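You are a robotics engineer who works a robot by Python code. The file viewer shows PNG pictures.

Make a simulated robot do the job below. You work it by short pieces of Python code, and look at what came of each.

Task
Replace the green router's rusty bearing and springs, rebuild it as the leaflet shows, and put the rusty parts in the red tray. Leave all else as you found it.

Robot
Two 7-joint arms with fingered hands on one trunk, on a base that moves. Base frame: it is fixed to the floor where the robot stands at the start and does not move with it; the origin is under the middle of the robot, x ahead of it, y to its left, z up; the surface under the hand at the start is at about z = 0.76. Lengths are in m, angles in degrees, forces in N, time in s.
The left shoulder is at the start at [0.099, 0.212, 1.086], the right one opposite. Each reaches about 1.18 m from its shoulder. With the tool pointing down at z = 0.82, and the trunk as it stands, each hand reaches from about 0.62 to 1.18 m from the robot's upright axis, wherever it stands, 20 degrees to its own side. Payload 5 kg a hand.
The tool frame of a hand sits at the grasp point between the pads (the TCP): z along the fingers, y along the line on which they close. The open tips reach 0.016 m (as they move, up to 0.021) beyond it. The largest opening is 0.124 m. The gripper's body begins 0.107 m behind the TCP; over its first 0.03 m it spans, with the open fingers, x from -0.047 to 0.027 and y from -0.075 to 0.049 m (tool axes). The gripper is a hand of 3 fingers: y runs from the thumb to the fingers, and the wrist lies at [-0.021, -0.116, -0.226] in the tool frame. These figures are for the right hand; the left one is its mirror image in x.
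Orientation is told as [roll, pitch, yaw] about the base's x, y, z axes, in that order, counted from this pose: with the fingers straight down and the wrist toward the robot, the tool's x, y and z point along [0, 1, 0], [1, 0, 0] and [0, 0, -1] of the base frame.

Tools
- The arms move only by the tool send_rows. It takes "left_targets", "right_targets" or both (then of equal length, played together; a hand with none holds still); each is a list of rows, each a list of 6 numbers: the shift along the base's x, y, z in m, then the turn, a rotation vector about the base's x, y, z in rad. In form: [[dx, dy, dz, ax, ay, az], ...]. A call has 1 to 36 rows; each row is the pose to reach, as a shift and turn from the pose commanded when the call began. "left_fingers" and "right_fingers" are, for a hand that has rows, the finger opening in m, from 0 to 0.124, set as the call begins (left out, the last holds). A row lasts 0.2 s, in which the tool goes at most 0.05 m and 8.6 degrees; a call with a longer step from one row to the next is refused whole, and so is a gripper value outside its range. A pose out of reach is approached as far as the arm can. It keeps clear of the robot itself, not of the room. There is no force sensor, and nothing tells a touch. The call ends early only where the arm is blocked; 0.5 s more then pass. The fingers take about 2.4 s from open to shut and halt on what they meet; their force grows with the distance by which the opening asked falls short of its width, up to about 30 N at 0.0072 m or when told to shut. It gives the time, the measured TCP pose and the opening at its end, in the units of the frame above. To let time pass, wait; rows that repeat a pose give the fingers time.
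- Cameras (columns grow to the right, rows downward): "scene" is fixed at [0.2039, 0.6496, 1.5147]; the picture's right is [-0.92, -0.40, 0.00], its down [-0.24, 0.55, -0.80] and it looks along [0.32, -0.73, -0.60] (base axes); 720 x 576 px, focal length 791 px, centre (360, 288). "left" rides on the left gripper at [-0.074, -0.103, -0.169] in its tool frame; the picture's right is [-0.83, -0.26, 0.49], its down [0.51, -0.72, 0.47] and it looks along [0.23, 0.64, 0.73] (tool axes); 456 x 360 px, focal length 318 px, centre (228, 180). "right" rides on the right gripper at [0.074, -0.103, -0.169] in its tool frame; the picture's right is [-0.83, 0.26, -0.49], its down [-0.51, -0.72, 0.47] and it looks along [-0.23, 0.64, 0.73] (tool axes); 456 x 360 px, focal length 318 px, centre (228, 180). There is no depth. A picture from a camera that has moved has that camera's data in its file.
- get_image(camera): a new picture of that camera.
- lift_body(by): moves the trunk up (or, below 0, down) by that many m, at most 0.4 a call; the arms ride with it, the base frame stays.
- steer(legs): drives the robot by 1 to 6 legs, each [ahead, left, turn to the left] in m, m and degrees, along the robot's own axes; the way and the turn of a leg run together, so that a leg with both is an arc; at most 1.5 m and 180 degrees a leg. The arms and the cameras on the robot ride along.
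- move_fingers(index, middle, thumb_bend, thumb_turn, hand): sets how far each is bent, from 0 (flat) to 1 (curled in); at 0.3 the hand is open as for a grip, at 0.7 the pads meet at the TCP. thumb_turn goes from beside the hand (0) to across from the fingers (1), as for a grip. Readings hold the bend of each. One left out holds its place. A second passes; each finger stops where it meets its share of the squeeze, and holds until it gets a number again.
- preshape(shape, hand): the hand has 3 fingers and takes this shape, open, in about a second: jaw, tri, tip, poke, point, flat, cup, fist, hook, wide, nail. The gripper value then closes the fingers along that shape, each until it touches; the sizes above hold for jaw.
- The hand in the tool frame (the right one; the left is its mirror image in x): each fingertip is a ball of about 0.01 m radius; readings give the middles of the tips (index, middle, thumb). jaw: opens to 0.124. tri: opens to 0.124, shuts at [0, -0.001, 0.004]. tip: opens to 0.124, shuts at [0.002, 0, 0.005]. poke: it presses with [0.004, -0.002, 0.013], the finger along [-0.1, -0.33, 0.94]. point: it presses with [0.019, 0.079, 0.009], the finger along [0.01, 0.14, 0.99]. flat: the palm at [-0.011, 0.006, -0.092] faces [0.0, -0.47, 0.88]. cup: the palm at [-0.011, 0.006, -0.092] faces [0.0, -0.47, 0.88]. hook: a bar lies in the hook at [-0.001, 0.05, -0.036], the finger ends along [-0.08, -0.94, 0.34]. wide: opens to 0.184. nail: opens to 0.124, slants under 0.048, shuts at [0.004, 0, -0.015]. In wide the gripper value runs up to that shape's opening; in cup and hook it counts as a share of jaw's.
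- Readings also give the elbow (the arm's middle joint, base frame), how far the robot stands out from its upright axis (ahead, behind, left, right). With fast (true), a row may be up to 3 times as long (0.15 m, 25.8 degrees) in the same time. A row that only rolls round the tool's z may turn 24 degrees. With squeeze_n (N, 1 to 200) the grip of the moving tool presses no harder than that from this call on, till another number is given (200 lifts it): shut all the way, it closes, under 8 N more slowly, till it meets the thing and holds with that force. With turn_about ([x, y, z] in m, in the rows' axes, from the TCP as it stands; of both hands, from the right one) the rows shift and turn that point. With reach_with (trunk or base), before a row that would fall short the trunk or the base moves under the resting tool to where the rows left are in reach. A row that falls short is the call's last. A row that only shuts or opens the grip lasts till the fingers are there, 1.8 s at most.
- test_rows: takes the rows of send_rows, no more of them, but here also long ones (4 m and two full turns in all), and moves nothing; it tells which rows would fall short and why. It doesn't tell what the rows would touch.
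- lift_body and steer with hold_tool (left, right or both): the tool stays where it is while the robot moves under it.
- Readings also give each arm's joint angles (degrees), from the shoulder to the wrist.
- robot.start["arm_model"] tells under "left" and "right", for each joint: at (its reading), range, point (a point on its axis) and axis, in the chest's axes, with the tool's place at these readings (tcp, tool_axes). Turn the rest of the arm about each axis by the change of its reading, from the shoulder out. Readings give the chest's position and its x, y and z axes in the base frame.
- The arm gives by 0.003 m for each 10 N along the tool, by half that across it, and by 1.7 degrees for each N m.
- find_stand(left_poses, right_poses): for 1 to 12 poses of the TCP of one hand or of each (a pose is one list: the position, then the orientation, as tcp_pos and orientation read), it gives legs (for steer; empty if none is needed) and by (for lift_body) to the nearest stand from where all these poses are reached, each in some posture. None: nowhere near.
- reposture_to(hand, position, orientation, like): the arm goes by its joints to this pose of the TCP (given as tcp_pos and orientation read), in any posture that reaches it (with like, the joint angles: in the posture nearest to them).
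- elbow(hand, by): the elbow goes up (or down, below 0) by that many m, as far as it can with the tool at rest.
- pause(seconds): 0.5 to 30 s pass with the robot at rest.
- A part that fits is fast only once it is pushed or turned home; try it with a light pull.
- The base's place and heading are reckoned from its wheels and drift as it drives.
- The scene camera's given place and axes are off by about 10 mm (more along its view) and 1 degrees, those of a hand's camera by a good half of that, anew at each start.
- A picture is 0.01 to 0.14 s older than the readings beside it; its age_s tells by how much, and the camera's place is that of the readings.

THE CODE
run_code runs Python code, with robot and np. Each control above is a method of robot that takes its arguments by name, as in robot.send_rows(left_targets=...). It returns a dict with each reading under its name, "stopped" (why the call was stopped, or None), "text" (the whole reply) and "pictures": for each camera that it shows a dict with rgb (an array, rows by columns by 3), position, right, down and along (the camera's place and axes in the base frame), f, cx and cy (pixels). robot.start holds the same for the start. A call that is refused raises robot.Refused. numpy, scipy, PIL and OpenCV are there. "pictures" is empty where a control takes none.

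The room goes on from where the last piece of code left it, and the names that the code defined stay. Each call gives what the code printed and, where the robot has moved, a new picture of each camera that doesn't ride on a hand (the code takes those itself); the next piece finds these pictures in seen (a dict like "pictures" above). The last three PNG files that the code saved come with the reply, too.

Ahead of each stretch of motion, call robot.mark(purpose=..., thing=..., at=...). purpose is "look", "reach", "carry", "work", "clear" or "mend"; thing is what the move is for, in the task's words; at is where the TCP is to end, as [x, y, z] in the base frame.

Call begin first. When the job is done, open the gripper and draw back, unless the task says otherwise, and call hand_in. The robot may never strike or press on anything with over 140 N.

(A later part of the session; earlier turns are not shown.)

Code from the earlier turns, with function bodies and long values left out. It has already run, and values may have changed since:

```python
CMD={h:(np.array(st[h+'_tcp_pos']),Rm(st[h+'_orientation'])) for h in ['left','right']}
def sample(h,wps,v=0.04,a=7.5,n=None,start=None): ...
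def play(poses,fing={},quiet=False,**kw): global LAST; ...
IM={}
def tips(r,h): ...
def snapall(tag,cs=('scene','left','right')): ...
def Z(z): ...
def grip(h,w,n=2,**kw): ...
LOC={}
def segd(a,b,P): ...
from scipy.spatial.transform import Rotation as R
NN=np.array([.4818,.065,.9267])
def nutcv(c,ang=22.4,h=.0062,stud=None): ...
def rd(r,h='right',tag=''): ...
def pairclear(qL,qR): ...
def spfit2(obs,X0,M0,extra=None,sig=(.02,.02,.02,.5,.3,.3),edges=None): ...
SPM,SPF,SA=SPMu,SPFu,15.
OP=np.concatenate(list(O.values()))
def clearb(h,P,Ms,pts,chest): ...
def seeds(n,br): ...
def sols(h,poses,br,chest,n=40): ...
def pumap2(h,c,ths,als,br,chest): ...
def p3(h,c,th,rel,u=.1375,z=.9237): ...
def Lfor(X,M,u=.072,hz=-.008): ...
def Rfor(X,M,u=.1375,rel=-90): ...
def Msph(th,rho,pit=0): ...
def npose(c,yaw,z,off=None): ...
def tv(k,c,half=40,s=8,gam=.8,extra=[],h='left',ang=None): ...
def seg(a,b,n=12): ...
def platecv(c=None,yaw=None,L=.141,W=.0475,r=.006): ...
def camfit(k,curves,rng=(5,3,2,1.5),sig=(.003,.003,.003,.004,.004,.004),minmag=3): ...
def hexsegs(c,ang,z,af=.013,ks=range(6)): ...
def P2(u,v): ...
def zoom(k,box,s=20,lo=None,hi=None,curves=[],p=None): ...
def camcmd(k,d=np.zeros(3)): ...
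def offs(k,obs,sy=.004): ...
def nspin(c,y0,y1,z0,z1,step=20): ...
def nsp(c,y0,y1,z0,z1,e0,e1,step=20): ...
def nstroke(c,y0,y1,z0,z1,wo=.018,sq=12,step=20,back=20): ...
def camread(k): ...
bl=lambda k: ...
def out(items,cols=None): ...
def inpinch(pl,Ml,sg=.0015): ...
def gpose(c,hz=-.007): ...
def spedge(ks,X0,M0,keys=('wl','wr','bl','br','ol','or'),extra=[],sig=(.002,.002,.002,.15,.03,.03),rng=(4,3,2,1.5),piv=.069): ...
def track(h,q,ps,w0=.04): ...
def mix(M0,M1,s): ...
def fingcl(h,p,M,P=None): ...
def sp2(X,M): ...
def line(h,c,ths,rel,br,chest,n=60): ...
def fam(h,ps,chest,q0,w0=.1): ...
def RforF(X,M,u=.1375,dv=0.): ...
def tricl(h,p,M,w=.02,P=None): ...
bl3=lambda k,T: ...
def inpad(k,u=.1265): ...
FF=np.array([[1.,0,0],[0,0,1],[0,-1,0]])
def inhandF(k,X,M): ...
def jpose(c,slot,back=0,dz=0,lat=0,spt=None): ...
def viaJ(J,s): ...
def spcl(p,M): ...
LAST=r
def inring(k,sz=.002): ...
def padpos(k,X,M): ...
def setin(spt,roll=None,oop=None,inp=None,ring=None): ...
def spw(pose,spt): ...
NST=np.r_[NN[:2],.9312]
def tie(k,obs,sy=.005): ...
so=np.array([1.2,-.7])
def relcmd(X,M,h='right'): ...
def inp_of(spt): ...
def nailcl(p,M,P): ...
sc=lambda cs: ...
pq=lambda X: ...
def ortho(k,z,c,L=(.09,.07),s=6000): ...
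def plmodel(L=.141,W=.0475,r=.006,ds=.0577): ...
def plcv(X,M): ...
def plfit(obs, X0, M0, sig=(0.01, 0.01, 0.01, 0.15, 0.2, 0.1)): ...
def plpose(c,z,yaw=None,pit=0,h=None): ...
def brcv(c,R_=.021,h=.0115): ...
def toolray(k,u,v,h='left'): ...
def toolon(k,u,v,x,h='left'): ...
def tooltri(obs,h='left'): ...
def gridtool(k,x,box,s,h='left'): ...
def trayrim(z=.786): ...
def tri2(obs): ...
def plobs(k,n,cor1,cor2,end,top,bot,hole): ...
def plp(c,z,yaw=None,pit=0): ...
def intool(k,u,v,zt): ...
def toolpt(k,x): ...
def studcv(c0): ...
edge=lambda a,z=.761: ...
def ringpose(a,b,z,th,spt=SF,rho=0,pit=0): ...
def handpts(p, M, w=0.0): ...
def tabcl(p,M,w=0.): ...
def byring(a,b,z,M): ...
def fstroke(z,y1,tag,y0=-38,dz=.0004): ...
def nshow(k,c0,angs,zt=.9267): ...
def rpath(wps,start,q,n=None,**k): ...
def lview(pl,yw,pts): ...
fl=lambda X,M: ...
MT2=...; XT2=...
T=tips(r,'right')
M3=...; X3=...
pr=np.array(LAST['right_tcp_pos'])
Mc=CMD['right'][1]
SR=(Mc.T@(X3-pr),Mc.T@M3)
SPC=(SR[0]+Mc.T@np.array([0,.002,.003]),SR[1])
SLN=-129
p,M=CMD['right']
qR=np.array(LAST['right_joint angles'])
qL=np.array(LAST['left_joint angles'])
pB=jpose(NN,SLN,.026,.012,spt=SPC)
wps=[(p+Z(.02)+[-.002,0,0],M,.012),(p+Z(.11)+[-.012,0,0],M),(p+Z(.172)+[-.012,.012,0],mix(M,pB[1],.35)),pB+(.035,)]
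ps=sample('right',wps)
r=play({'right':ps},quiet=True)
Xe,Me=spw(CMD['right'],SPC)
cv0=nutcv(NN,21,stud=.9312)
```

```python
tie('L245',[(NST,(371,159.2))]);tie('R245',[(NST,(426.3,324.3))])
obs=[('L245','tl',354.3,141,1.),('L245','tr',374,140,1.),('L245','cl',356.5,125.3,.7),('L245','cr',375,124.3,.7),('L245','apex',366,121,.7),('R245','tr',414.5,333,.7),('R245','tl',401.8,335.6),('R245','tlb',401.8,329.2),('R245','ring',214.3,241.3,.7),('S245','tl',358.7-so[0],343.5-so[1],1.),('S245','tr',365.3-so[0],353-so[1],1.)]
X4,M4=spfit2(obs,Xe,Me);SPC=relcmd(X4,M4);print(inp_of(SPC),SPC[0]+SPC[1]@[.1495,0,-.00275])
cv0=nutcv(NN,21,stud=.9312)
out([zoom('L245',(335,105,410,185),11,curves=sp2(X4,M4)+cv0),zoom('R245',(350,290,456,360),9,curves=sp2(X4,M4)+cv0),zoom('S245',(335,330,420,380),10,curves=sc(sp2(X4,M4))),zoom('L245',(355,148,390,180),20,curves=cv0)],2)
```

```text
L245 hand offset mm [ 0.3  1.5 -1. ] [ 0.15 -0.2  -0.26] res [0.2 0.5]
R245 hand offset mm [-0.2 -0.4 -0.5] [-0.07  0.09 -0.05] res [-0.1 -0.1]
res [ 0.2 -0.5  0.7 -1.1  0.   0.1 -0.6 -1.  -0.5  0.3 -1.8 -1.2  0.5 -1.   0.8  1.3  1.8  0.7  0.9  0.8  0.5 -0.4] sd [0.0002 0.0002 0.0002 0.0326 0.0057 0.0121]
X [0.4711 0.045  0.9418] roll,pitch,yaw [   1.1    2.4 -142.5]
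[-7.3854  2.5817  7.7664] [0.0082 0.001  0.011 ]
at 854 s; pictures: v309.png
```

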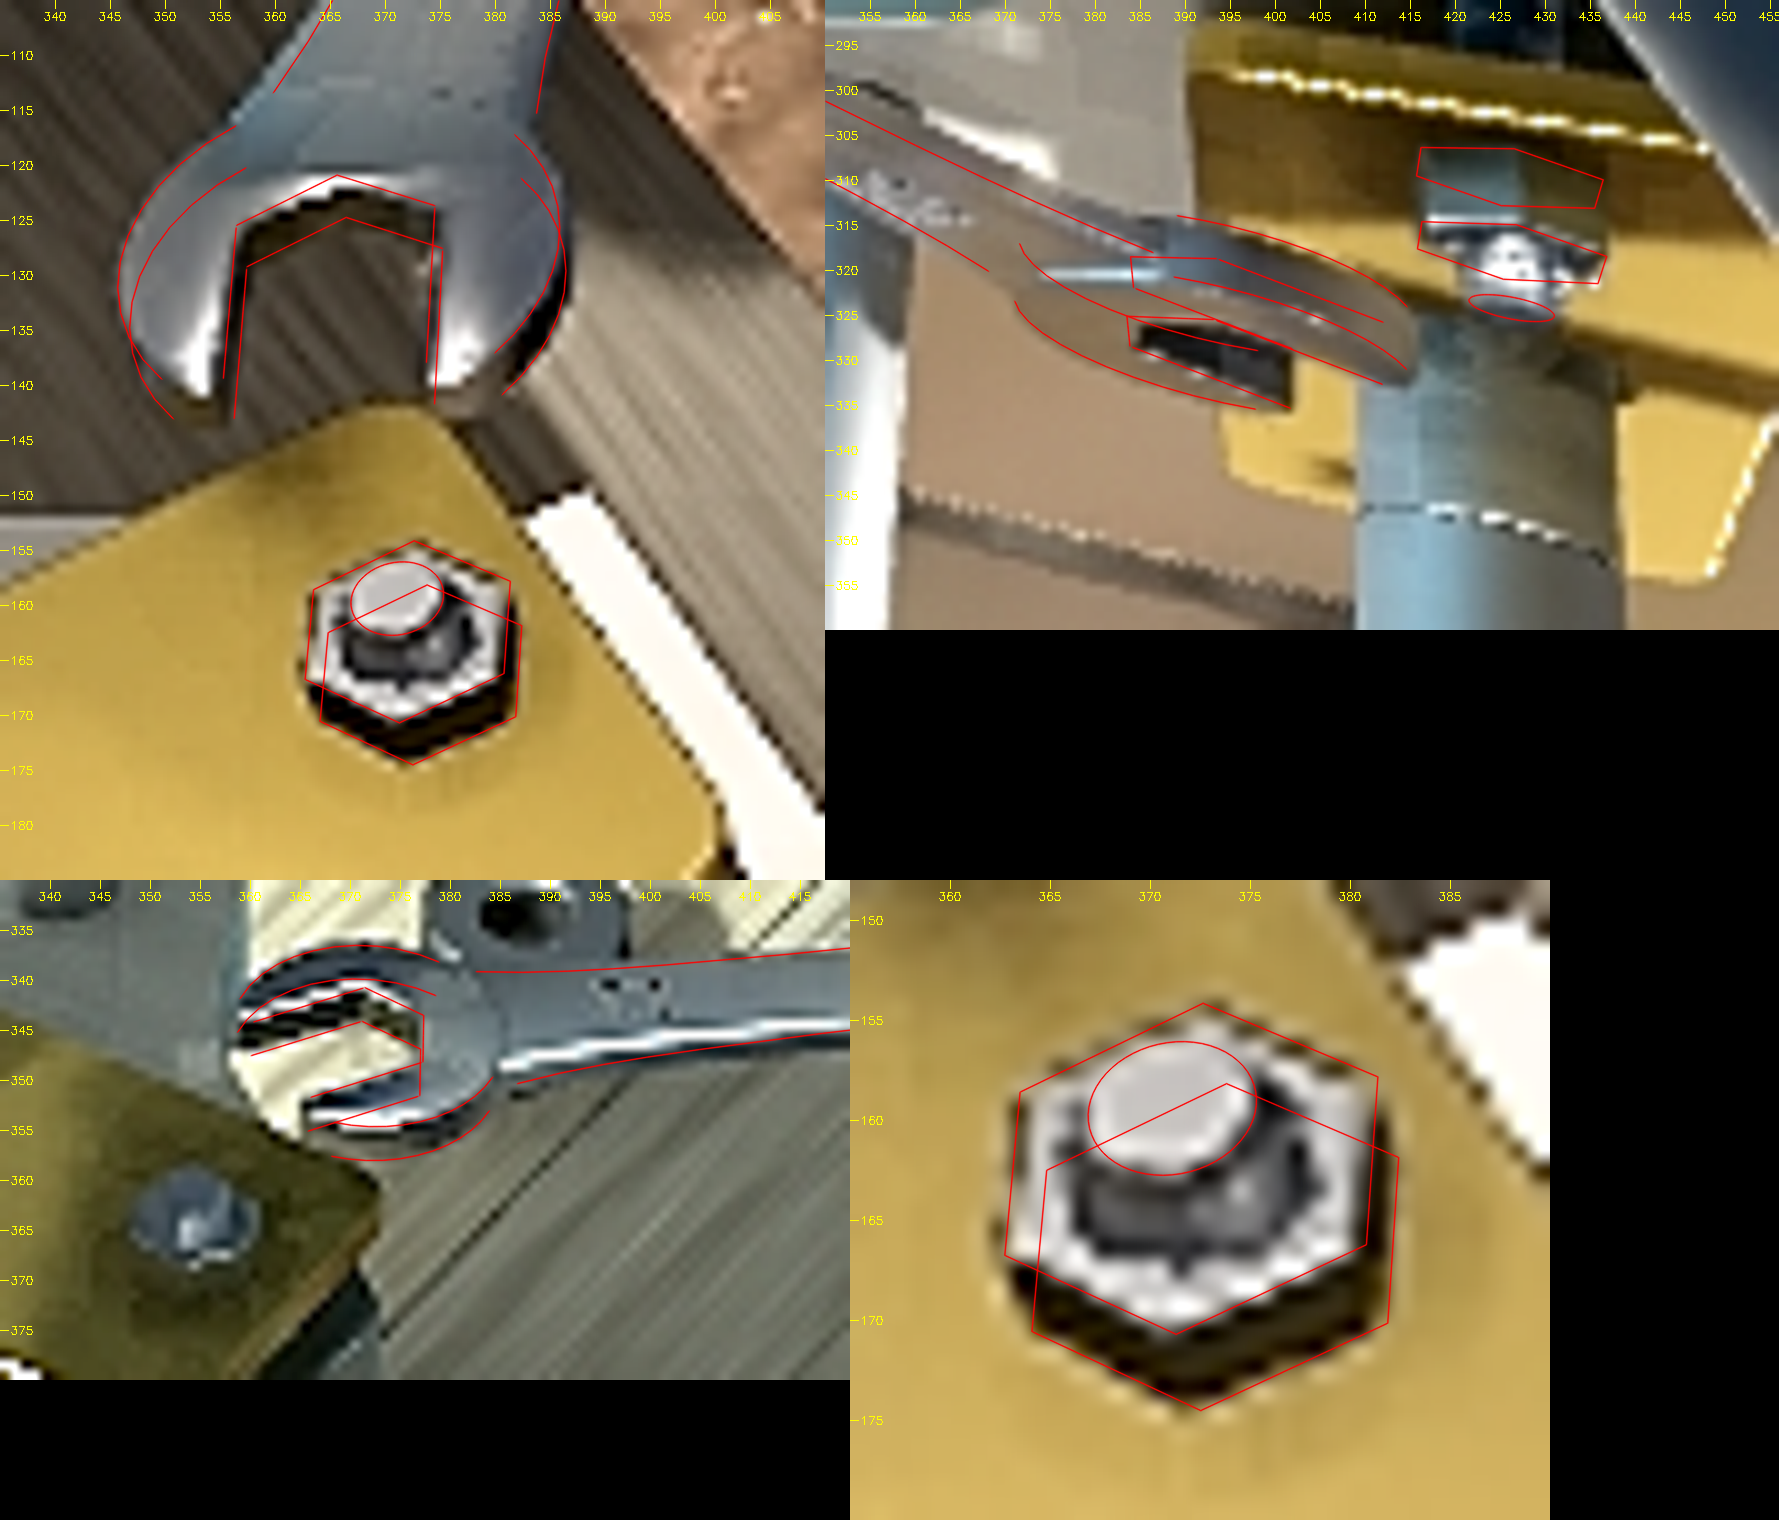

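```python
ps=sample('right',[jpose(NN,SLN,.022,.004,spt=SPC)+(.007,),jpose(NN,SLN,.0185,.001,spt=SPC)+(.004,)])
robot.mark(purpose='reach',thing='near plate nut with the spanner',at=[float(v) for v in jpose(NN,SLN,0,0,spt=SPC)[0]])
r=play({'right':ps},quiet=True);rd(r)
def look(t,ref='L245'):
    snapall(t);LOC['R%d'%t]=camread('R%d'%t);LOC['L%d'%t]=LOC[ref]|{'rgb':IM['L%d'%t]['rgb']};return spw(CMD['right'],SPC)
Xe,Me=look(246)
out([zoom('L246',(340,115,410,185),13,curves=sp2(Xe,Me)+cv0),zoom('R246',(360,295,456,350),10,curves=sp2(Xe,Me)+cv0),zoom('S246',(335,340,400,380),13,curves=sc(sp2(Xe,Me)))],2)
```

```text
t 854.8 w 0.0022 [0.352, -0.0213, 0.9282] [168.3, 82.1, -73.7] err [0.7 2.4 4.2] [0.0123, 0.0078, 0.005] [-0.0014, -0.0101, 0.0033] None
at 855 s; pictures: scene, v310.png
```

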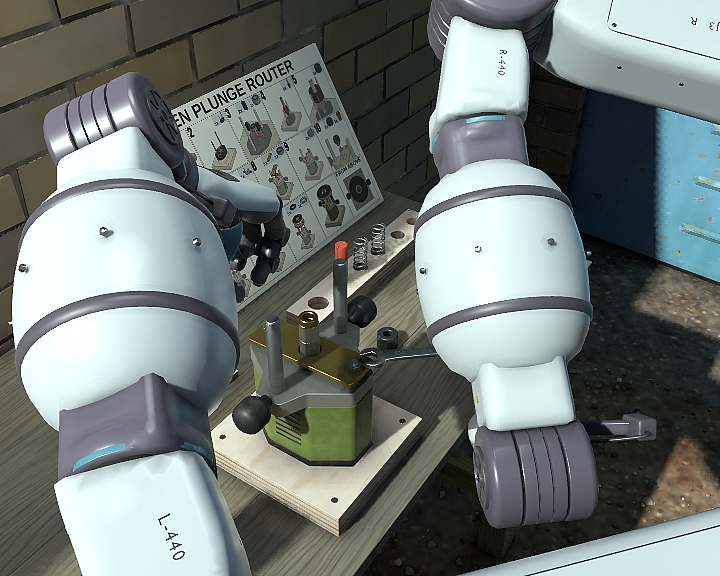

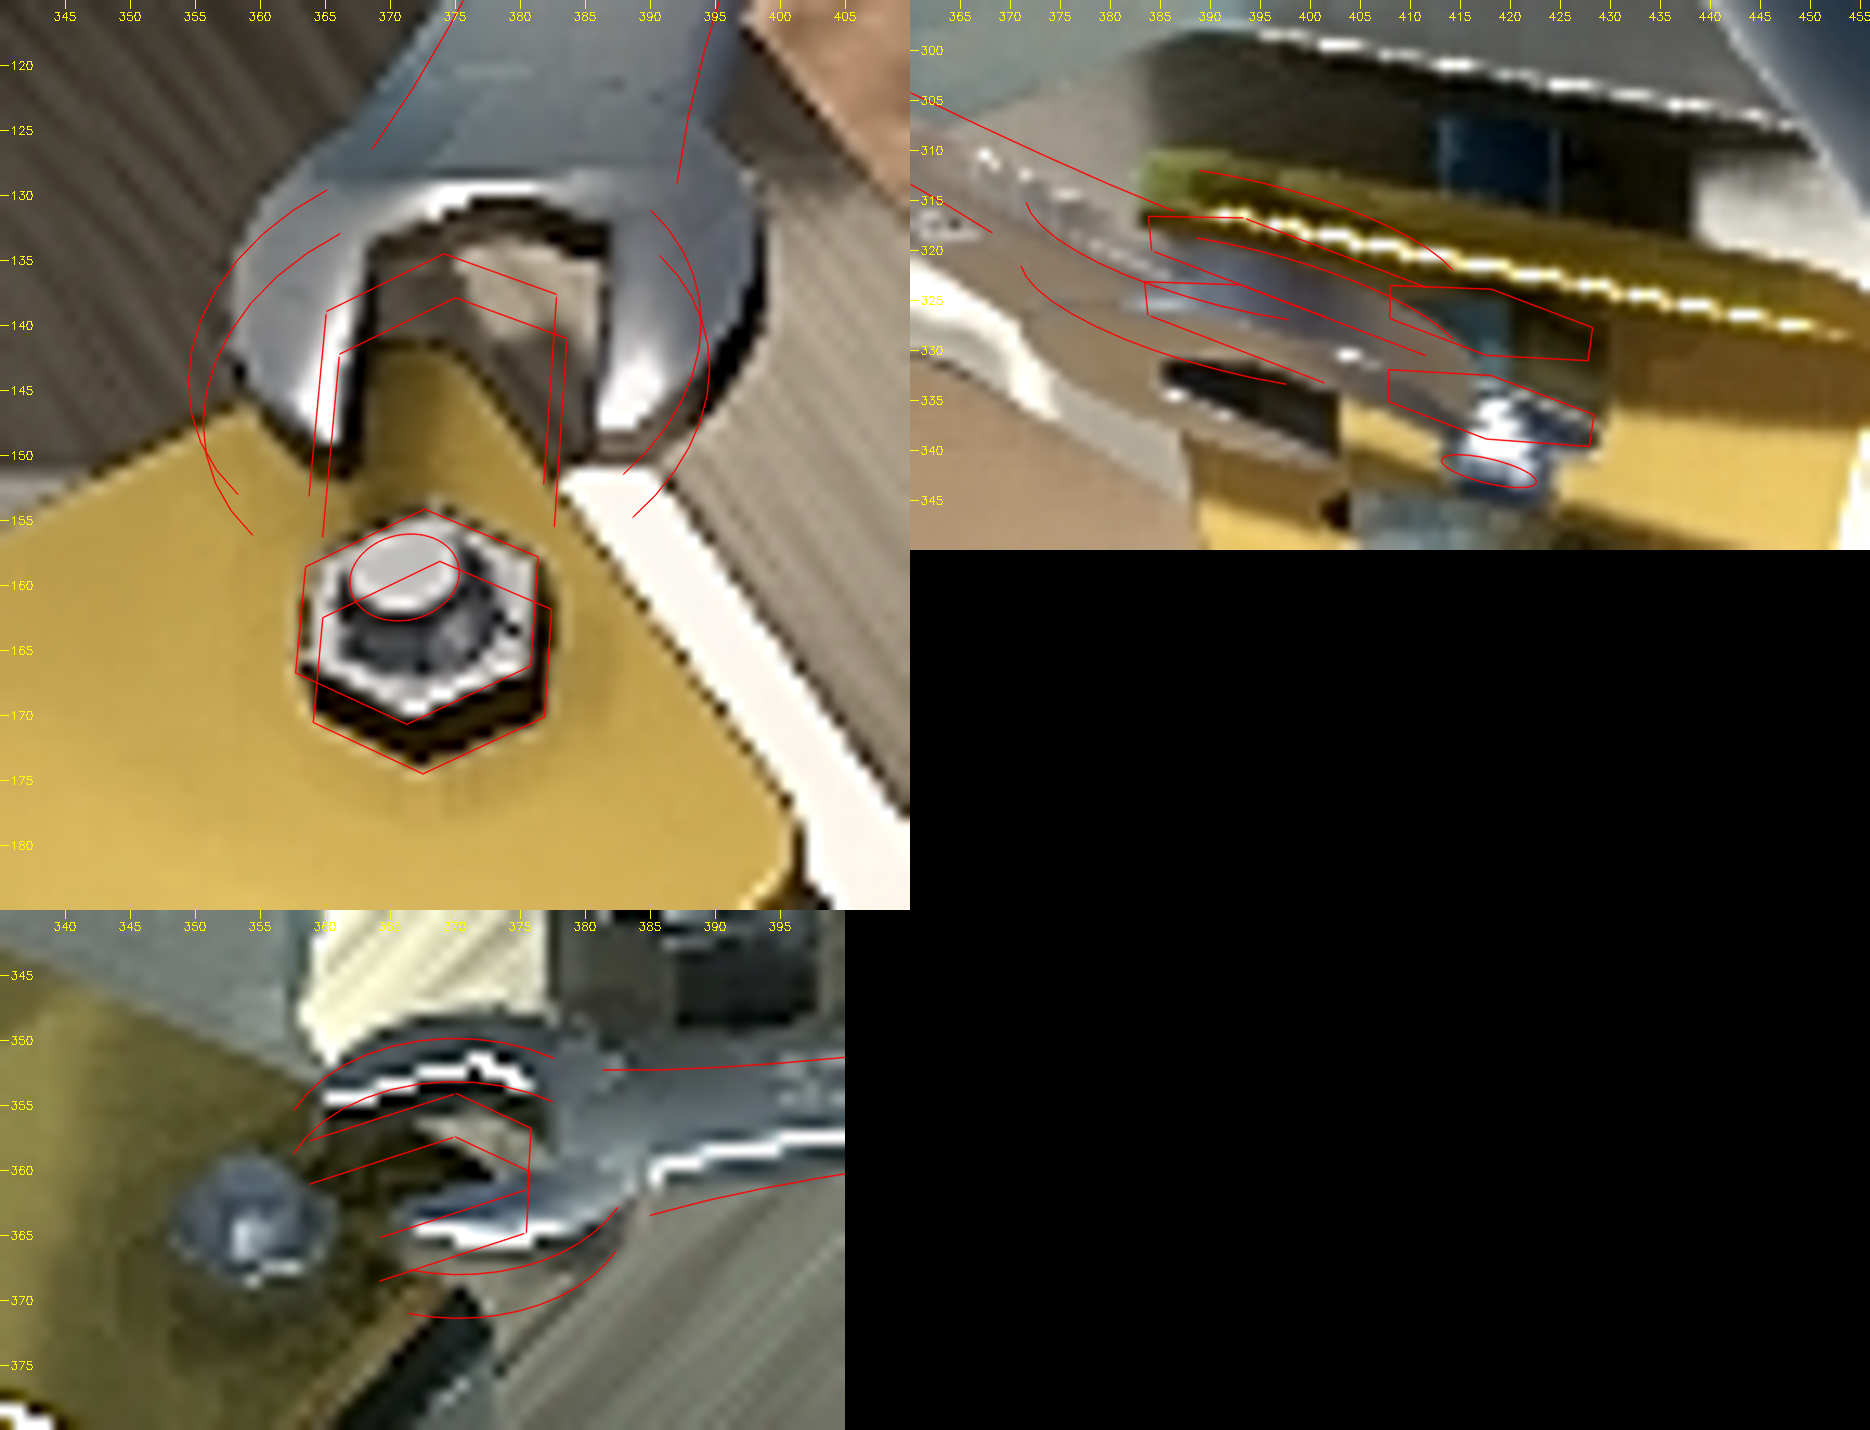

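```python
tie('L246',[(NST,(371,158.9))]);tie('R246',[(NST,(419.6,343.7))])
obs=[('L246','tl',366,149.3,1.),('L246','tr',385.7,148.3,1.),('L246','cl',368.3,133.3,.7),('L246','cr',387,132.7,.7),('L246','apex',378,129.2,.7),('R246','tl',403,342.3),('R246','tlb',403,335.5),('R246','ring',214.3,241.3,1.),('S246','tl',360-so[0],354.7-so[1],1.),('S246','tr',366.5-so[0],364.3-so[1],1.)]
X4,M4=spfit2(obs,Xe,Me);S_=relcmd(X4,M4);print(inp_of(S_),S_[0]+S_[1]@[.1495,0,-.00275])
out([zoom('L246',(340,115,410,185),11,curves=sp2(X4,M4)+cv0),zoom('R246',(360,295,456,350),10,curves=sp2(X4,M4)+cv0),zoom('S246',(335,340,400,380),13,curves=sc(sp2(X4,M4))),zoom('R246',(195,215,245,260),14,curves=sp2(X4,M4))],2)
```

```text
L246 hand offset mm [ 0.7  1.6 -1.1] [ 0.16 -0.25 -0.26] res [0.2 0.6]
R246 hand offset mm [-0.3 -0.8 -0.5] [-0.06  0.09 -0.11] res [-0.2 -0.1]
res [-0.1 -1.1  0.5  0.1 -0.2 -1.1 -0.8 -0.5 -0.8 -0.3  0.9 -1.9  0.3  1.1  1.   0.3  0.6  0.4 -0.1  0.2] sd [0.0002 0.0002 0.0003 0.0594 0.0084 0.0158]
X [0.4668 0.0515 0.9326] roll,pitch,yaw [   7.5    1.1 -144.2]
[0.07   3.6872 7.4372] [ 0.0107 -0.0014  0.0088]
at 855 s; pictures: v311.png
```

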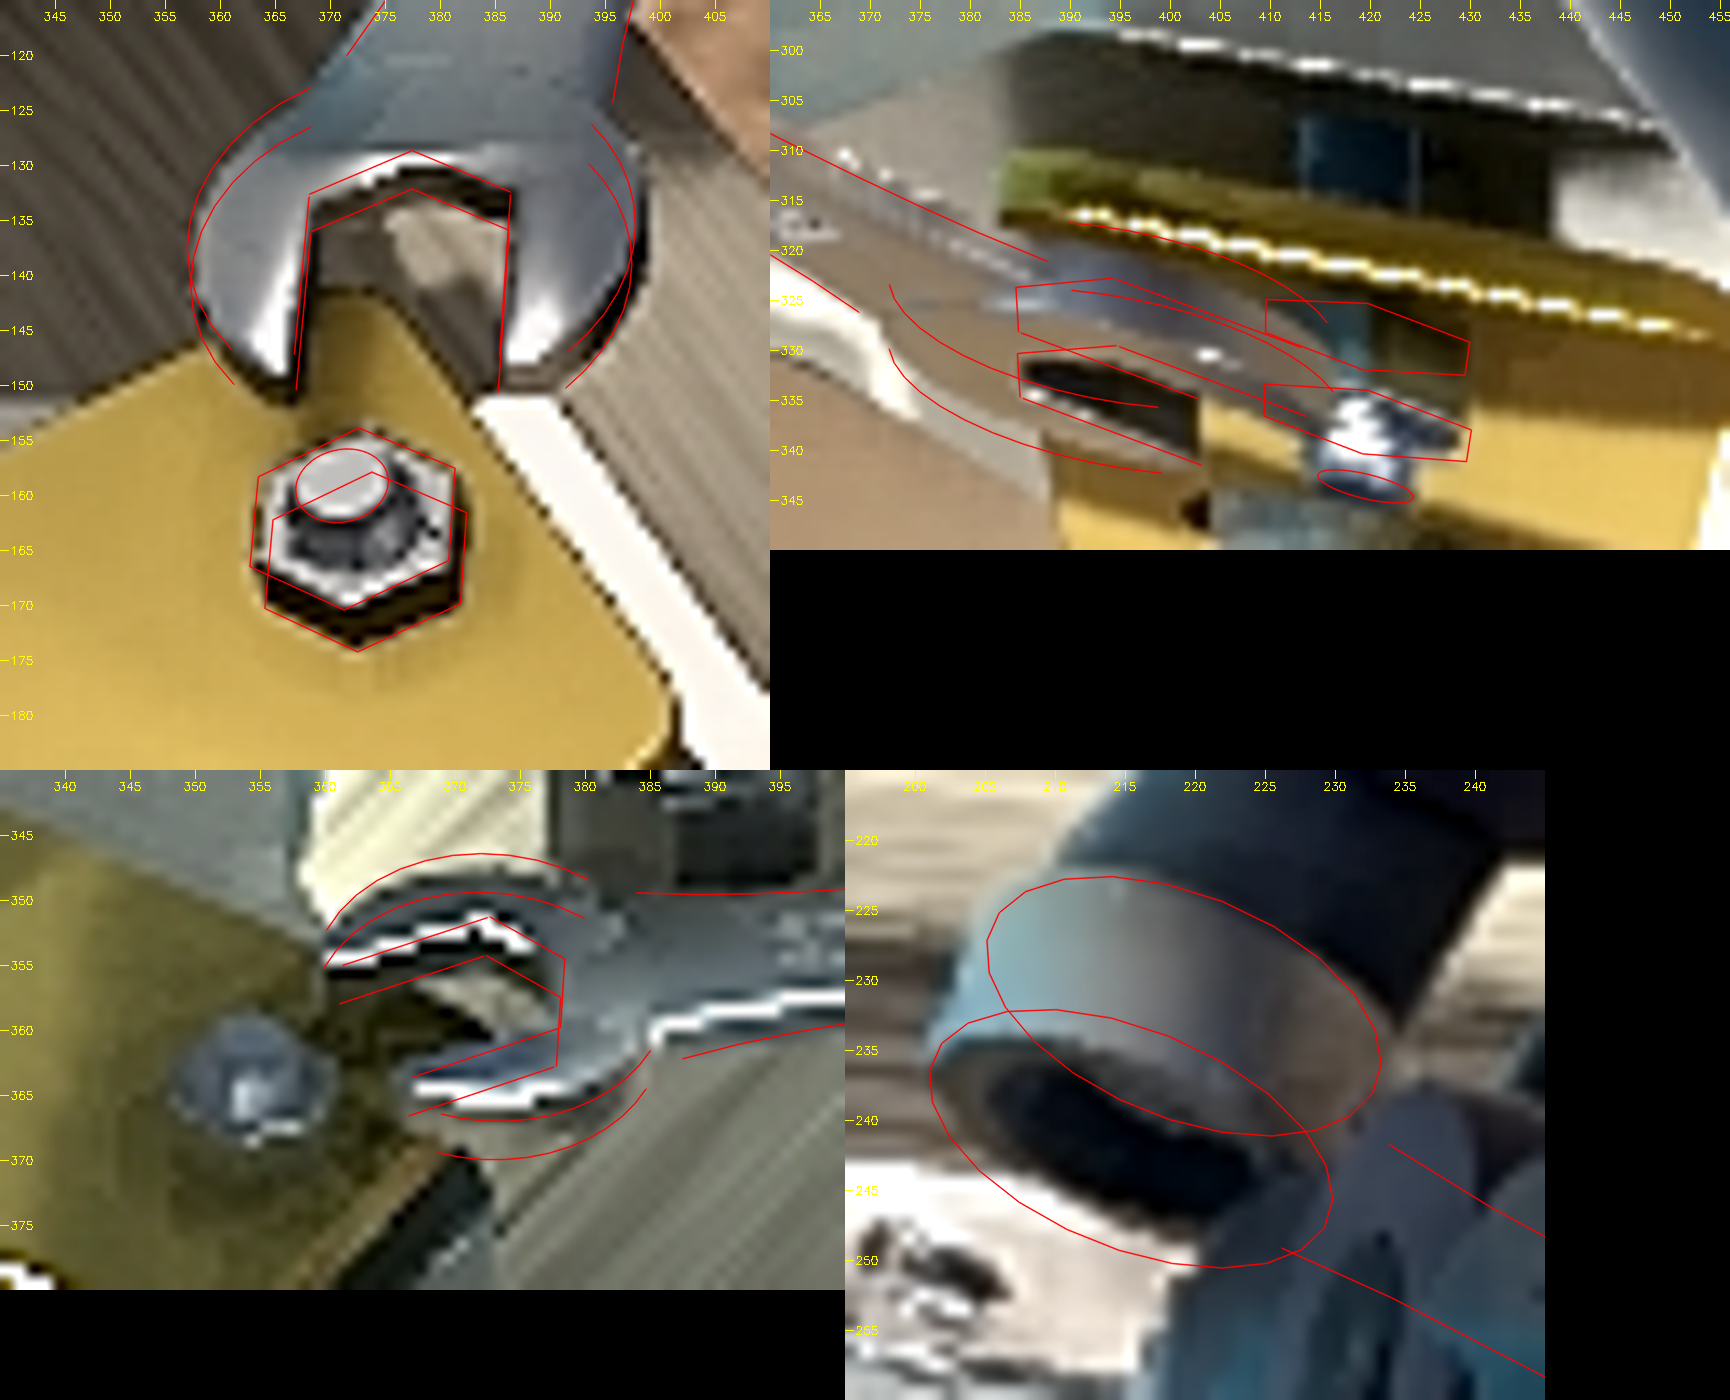

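```python
def refit(X,M,roll=-8.5):
    S=relcmd(X,M);e=inp_of(S);Mr=FF.T@R.from_euler('xyz',[roll,e[1],e[2]],degrees=True).as_matrix();return S[0],Mr
SPC=refit(X4,M4)
ps=sample('right',[jpose(NN,SLN,.0165,.002,spt=SPC)+(.004,),jpose(NN,SLN,.015,-.0005,spt=SPC)+(.003,)])
r=play({'right':ps},quiet=True);rd(r)
Xe,Me=look(247,'L246')
out([zoom('L247',(340,115,410,185),13,curves=sp2(Xe,Me)),zoom('R247',(360,295,456,350),10,curves=sp2(Xe,Me)),zoom('S247',(335,340,400,380),13,curves=sc(sp2(Xe,Me)))],2)
```

```text
t 856.2 w 0.0019 [0.3566, -0.0204, 0.9253] [163.7, 80.8, -78.3] err [-0.4  2.   5.4] [0.0123, 0.0078, 0.005] [0.0004, -0.0109, 0.0027] None
at 856 s; pictures: scene, v312.png
```

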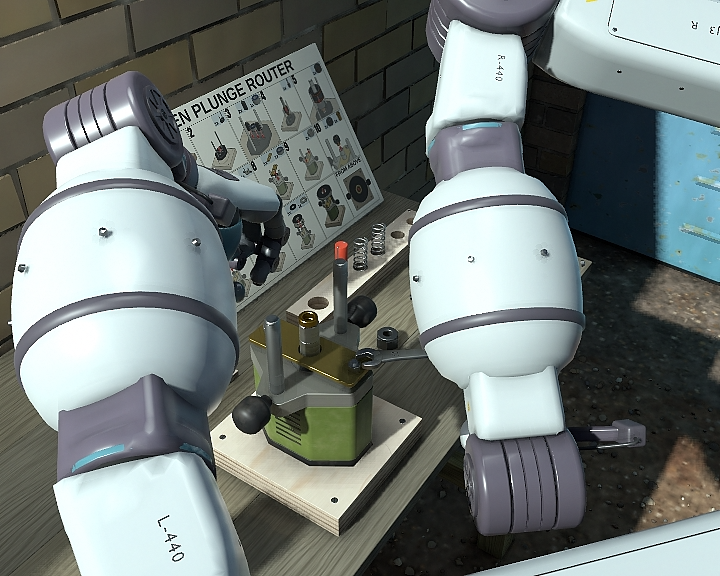

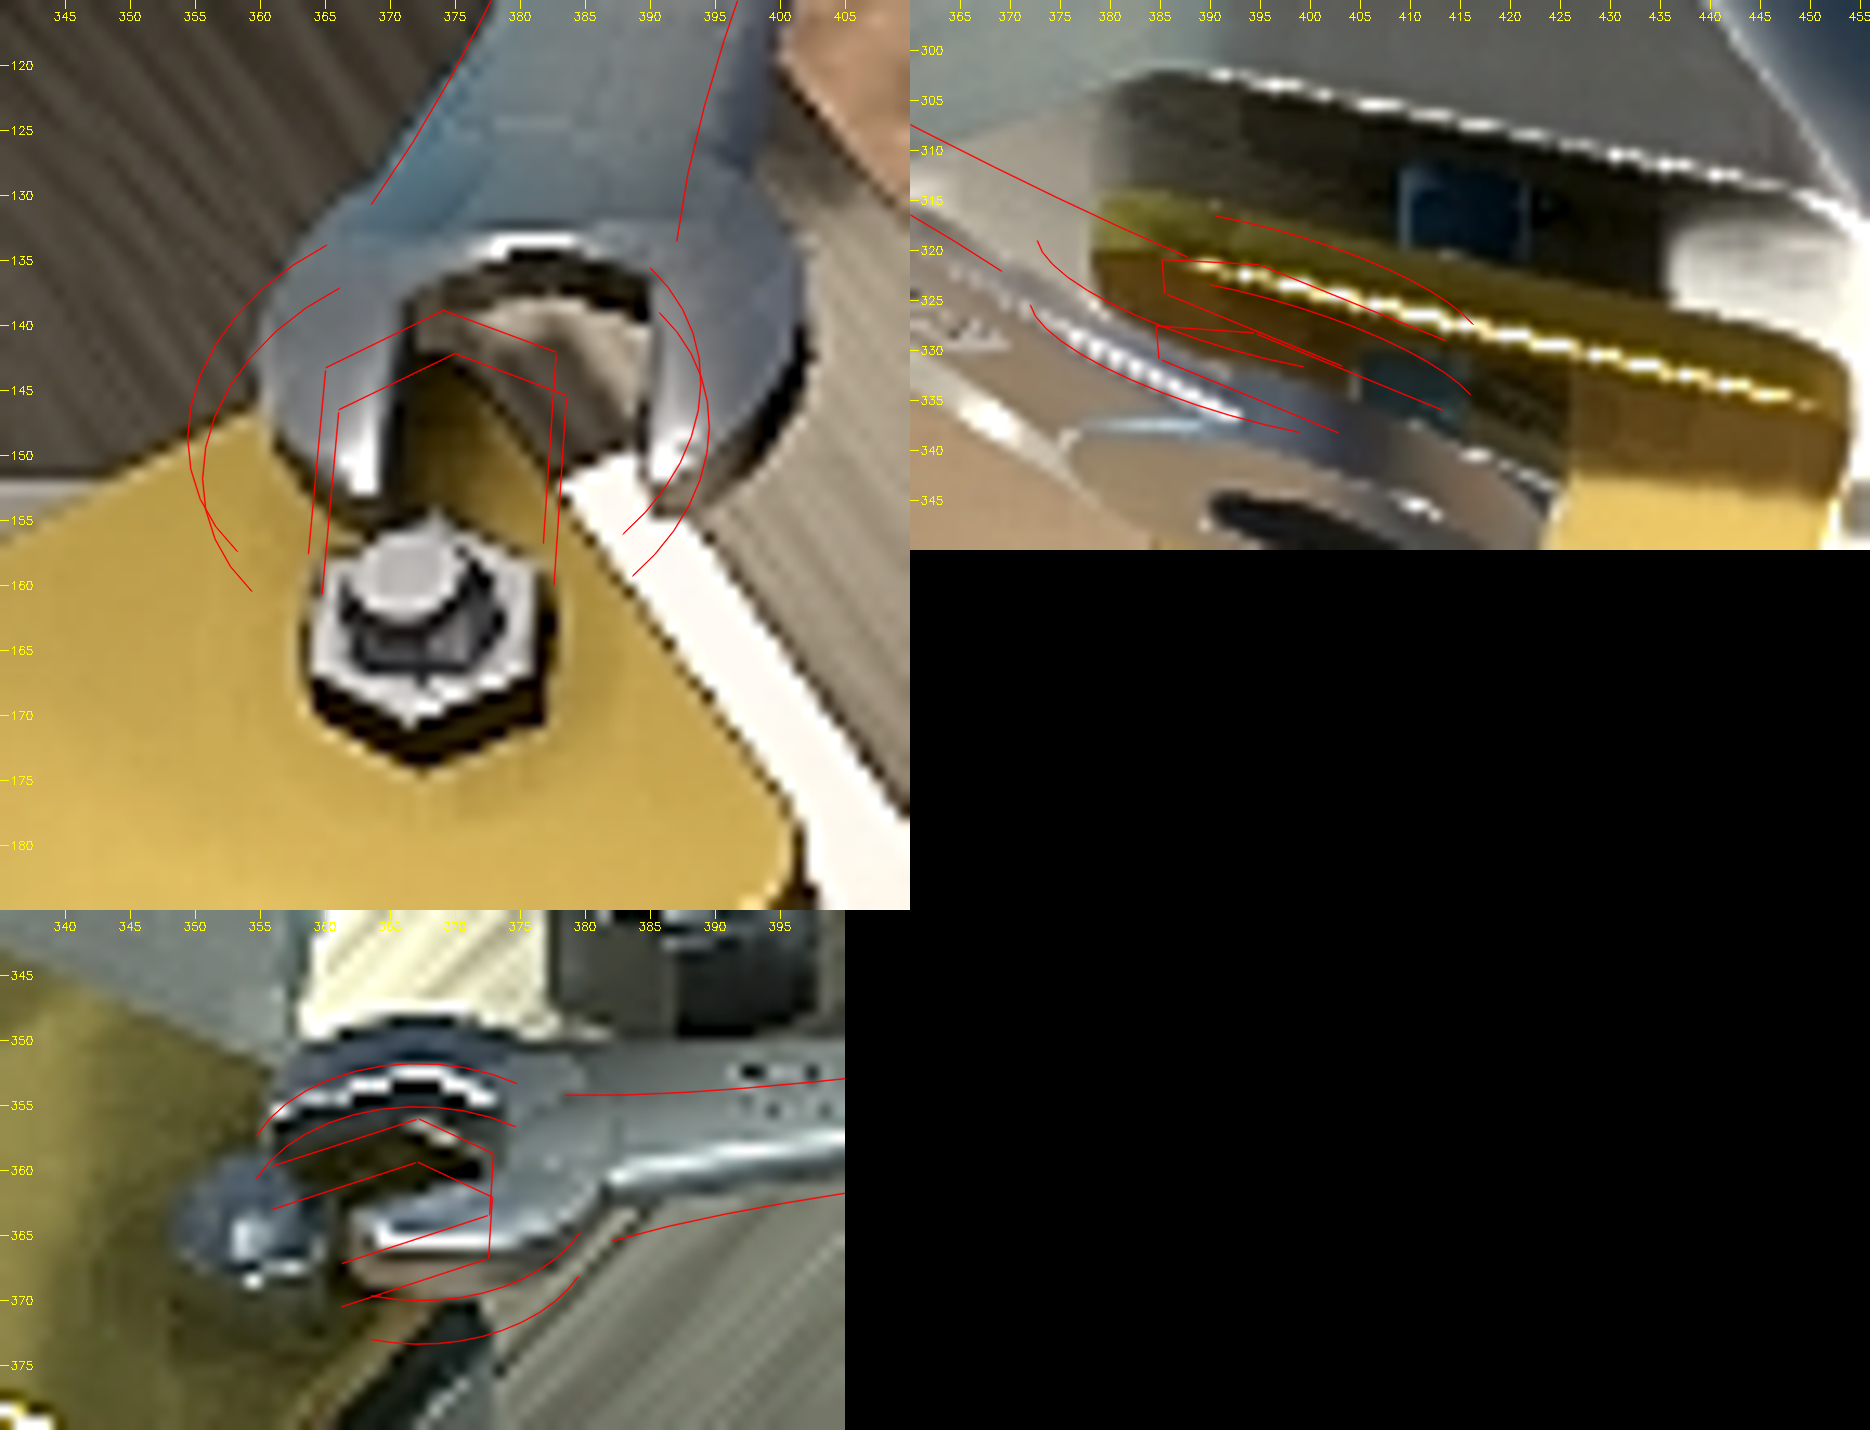

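```python
print(LAST['right_fingertips'],LAST['right_bend'])
out([zoom('R247',(360,305,456,360),10),zoom('R247',(195,215,245,260),14),zoom('R246',(195,215,245,260),14)],3)
tie('L247',[(NST,(371,159.1))]);
obs=[('L247','tl',369,153,1.),('L247','tr',390,152,1.),('L247','cl',371.3,137.5,.7),('L247','cr',390,136.5,.7),('L247','apex',381,133.2,.7),('R247','ring',214.3,241.3,1.5),('S247','tl',356-so[0],355.3-so[1],.7),('S247','tr',362.5-so[0],364.5-so[1],.7)]
X4,M4=spfit2(obs,Xe,Me,sig=(.02,.02,.02,.03,.3,.3));S_=relcmd(X4,M4);print(inp_of(S_),S_[0]+S_[1]@[.1495,0,-.00275])
out([zoom('L247',(340,115,410,185),11,curves=sp2(X4,M4)+cv0),zoom('R247',(360,305,456,360),10,curves=sp2(X4,M4)+cv0),zoom('S247',(335,340,400,380),13,curves=sc(sp2(X4,M4))),zoom('R247',(195,215,245,260),14,curves=sp2(X4,M4))],2)
```

```text
[[0.0123, 0.0078, 0.005], [-0.0116, 0.0077, 0.0034], [0.0004, -0.0109, 0.0027]] [0.7, 0.71, 0.69, 1.0]
L247 hand offset mm [ 1.3  0.5 -0.6] [ 0.06 -0.22 -0.07] res [-0.2  0.4]
res [ 0.3 -0.1  0.3 -0.3 -0.3 -0.2 -0.2 -0.9 -0.7  0.1  1.7  0.7  0.4  1.3  0.   0.2] sd [0.0003 0.0006 0.0008 0.0273 0.0156 0.0275]
X [0.4685 0.0588 0.9367] roll,pitch,yaw [   0.6    3.2 -142.5]
[-7.8928  7.1029  8.4506] [ 0.0107 -0.0042  0.0061]
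at 856 s; pictures: v313.png, v314.png
```

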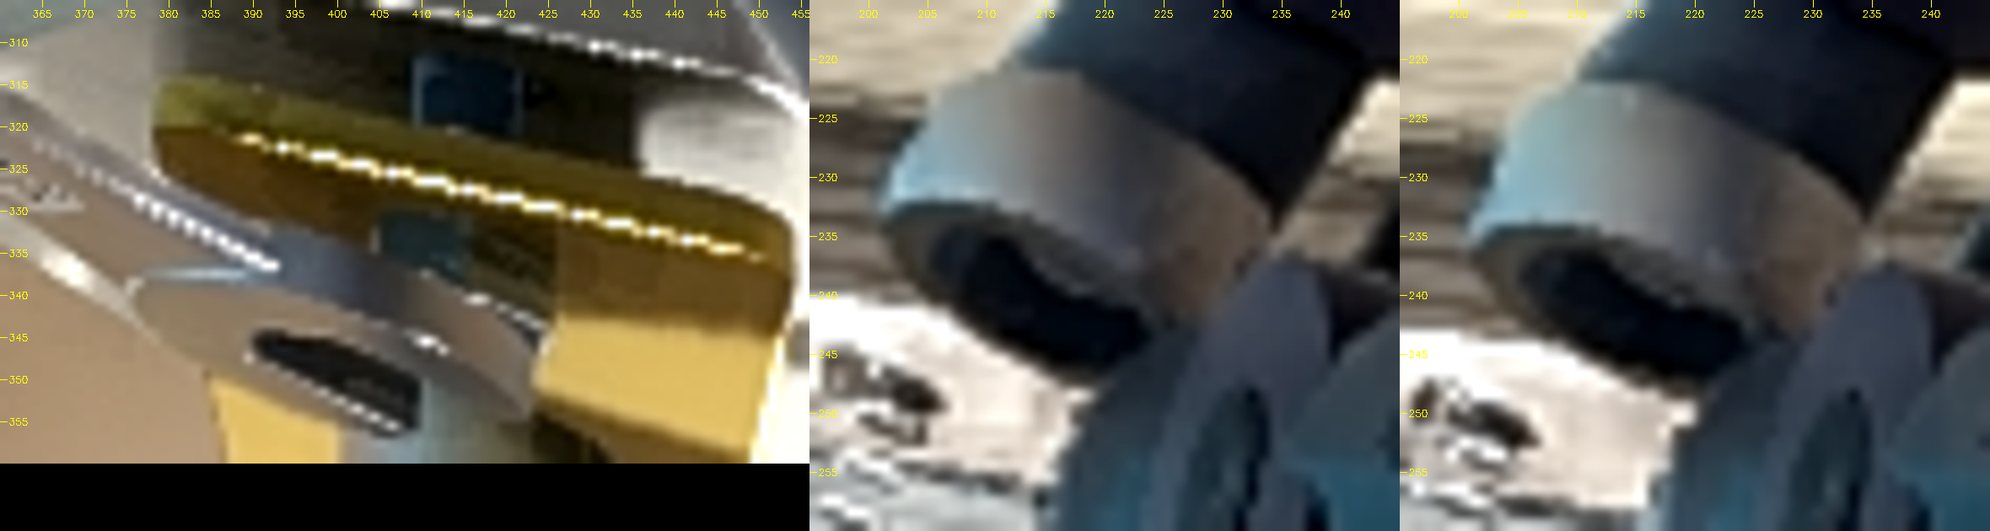

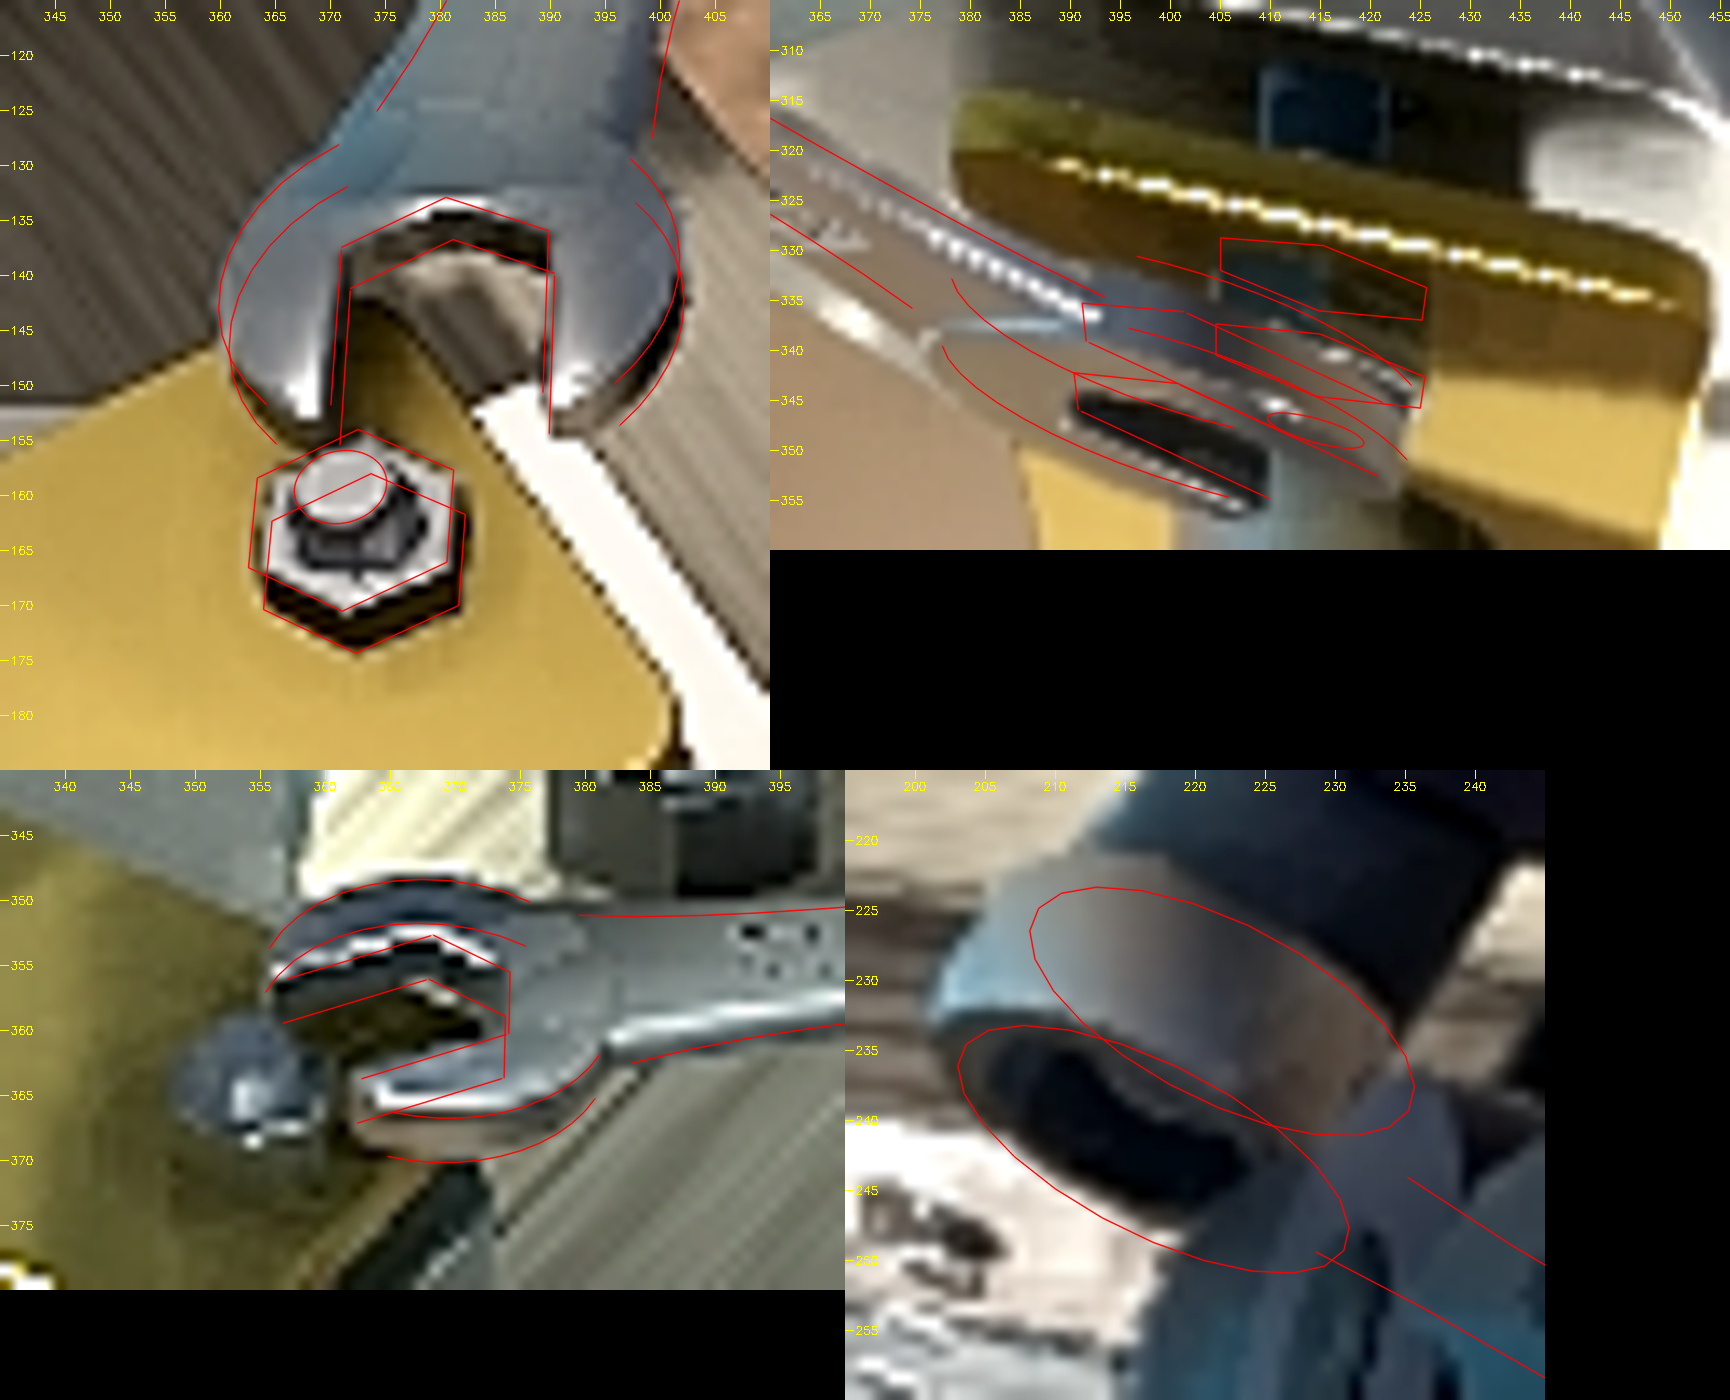

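```python
obs=obs[:5]+[('R247','ring',214,239.3,.7),('R247','tl',409.3,356.5,.7),('R247','tlb',409.8,350,.7),('R247','tr',422.5,354,1.)]+obs[6:]
X4,M4=spfit2(obs,X4,M4,sig=(.02,.02,.02,.03,.3,.3));S_=relcmd(X4,M4);print(inp_of(S_),S_[0]+S_[1]@[.1495,0,-.00275])
SPC=refit(X4,M4)
ps=sample('right',[jpose(NN,SLN,.017,.003,spt=SPC)+(.005,),jpose(NN,SLN,.016,-.0015,spt=SPC)+(.003,)],a=3)
r=play({'right':ps},quiet=True);rd(r);print(r['right_fingertips'],r['right_joint angles'])
Xe,Me=look(248,'L247')
out([zoom('L248',(340,115,410,185),13,curves=sp2(Xe,Me)),zoom('R248',(360,305,456,360),10,curves=sp2(Xe,Me)),zoom('S248',(335,340,400,380),13,curves=sc(sp2(Xe,Me))),zoom('R248',(195,215,245,260),12)],2)
```

```text
res [ 0.4 -0.8  0.6 -1.3 -0.8 -0.9 -0.6 -1.9 -1.3 -0.7  3.5  1.6  1.3 -1.4  1.3 -0.  -0.9 -1.6  0.8  0.7  0.9 -0.3] sd [0.0002 0.0002 0.0002 0.0236 0.0076 0.0162]
X [0.4684 0.0584 0.9371] roll,pitch,yaw [   1.5    4.5 -140.9]
[-6.8828  8.5542  9.8554] [ 0.0099 -0.0008  0.0099]
 t 857.7 w 0.0019 [0.3563, -0.0218, 0.9216] [145.4, 78.1, -98.9] err [0.9 0.9 3.1] [0.0125, 0.0088, 0.005] [0.0004, -0.0109, 0.0027] None 
[[0.0125, 0.0088, 0.005], [-0.0135, 0.008, 0.0031], [0.0004, -0.0109, 0.0027]] [135.0, -8.3, -123.2, 114.8, 95.9, -115.4, -0.5]
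at 858 s; pictures: scene, v315.png
```

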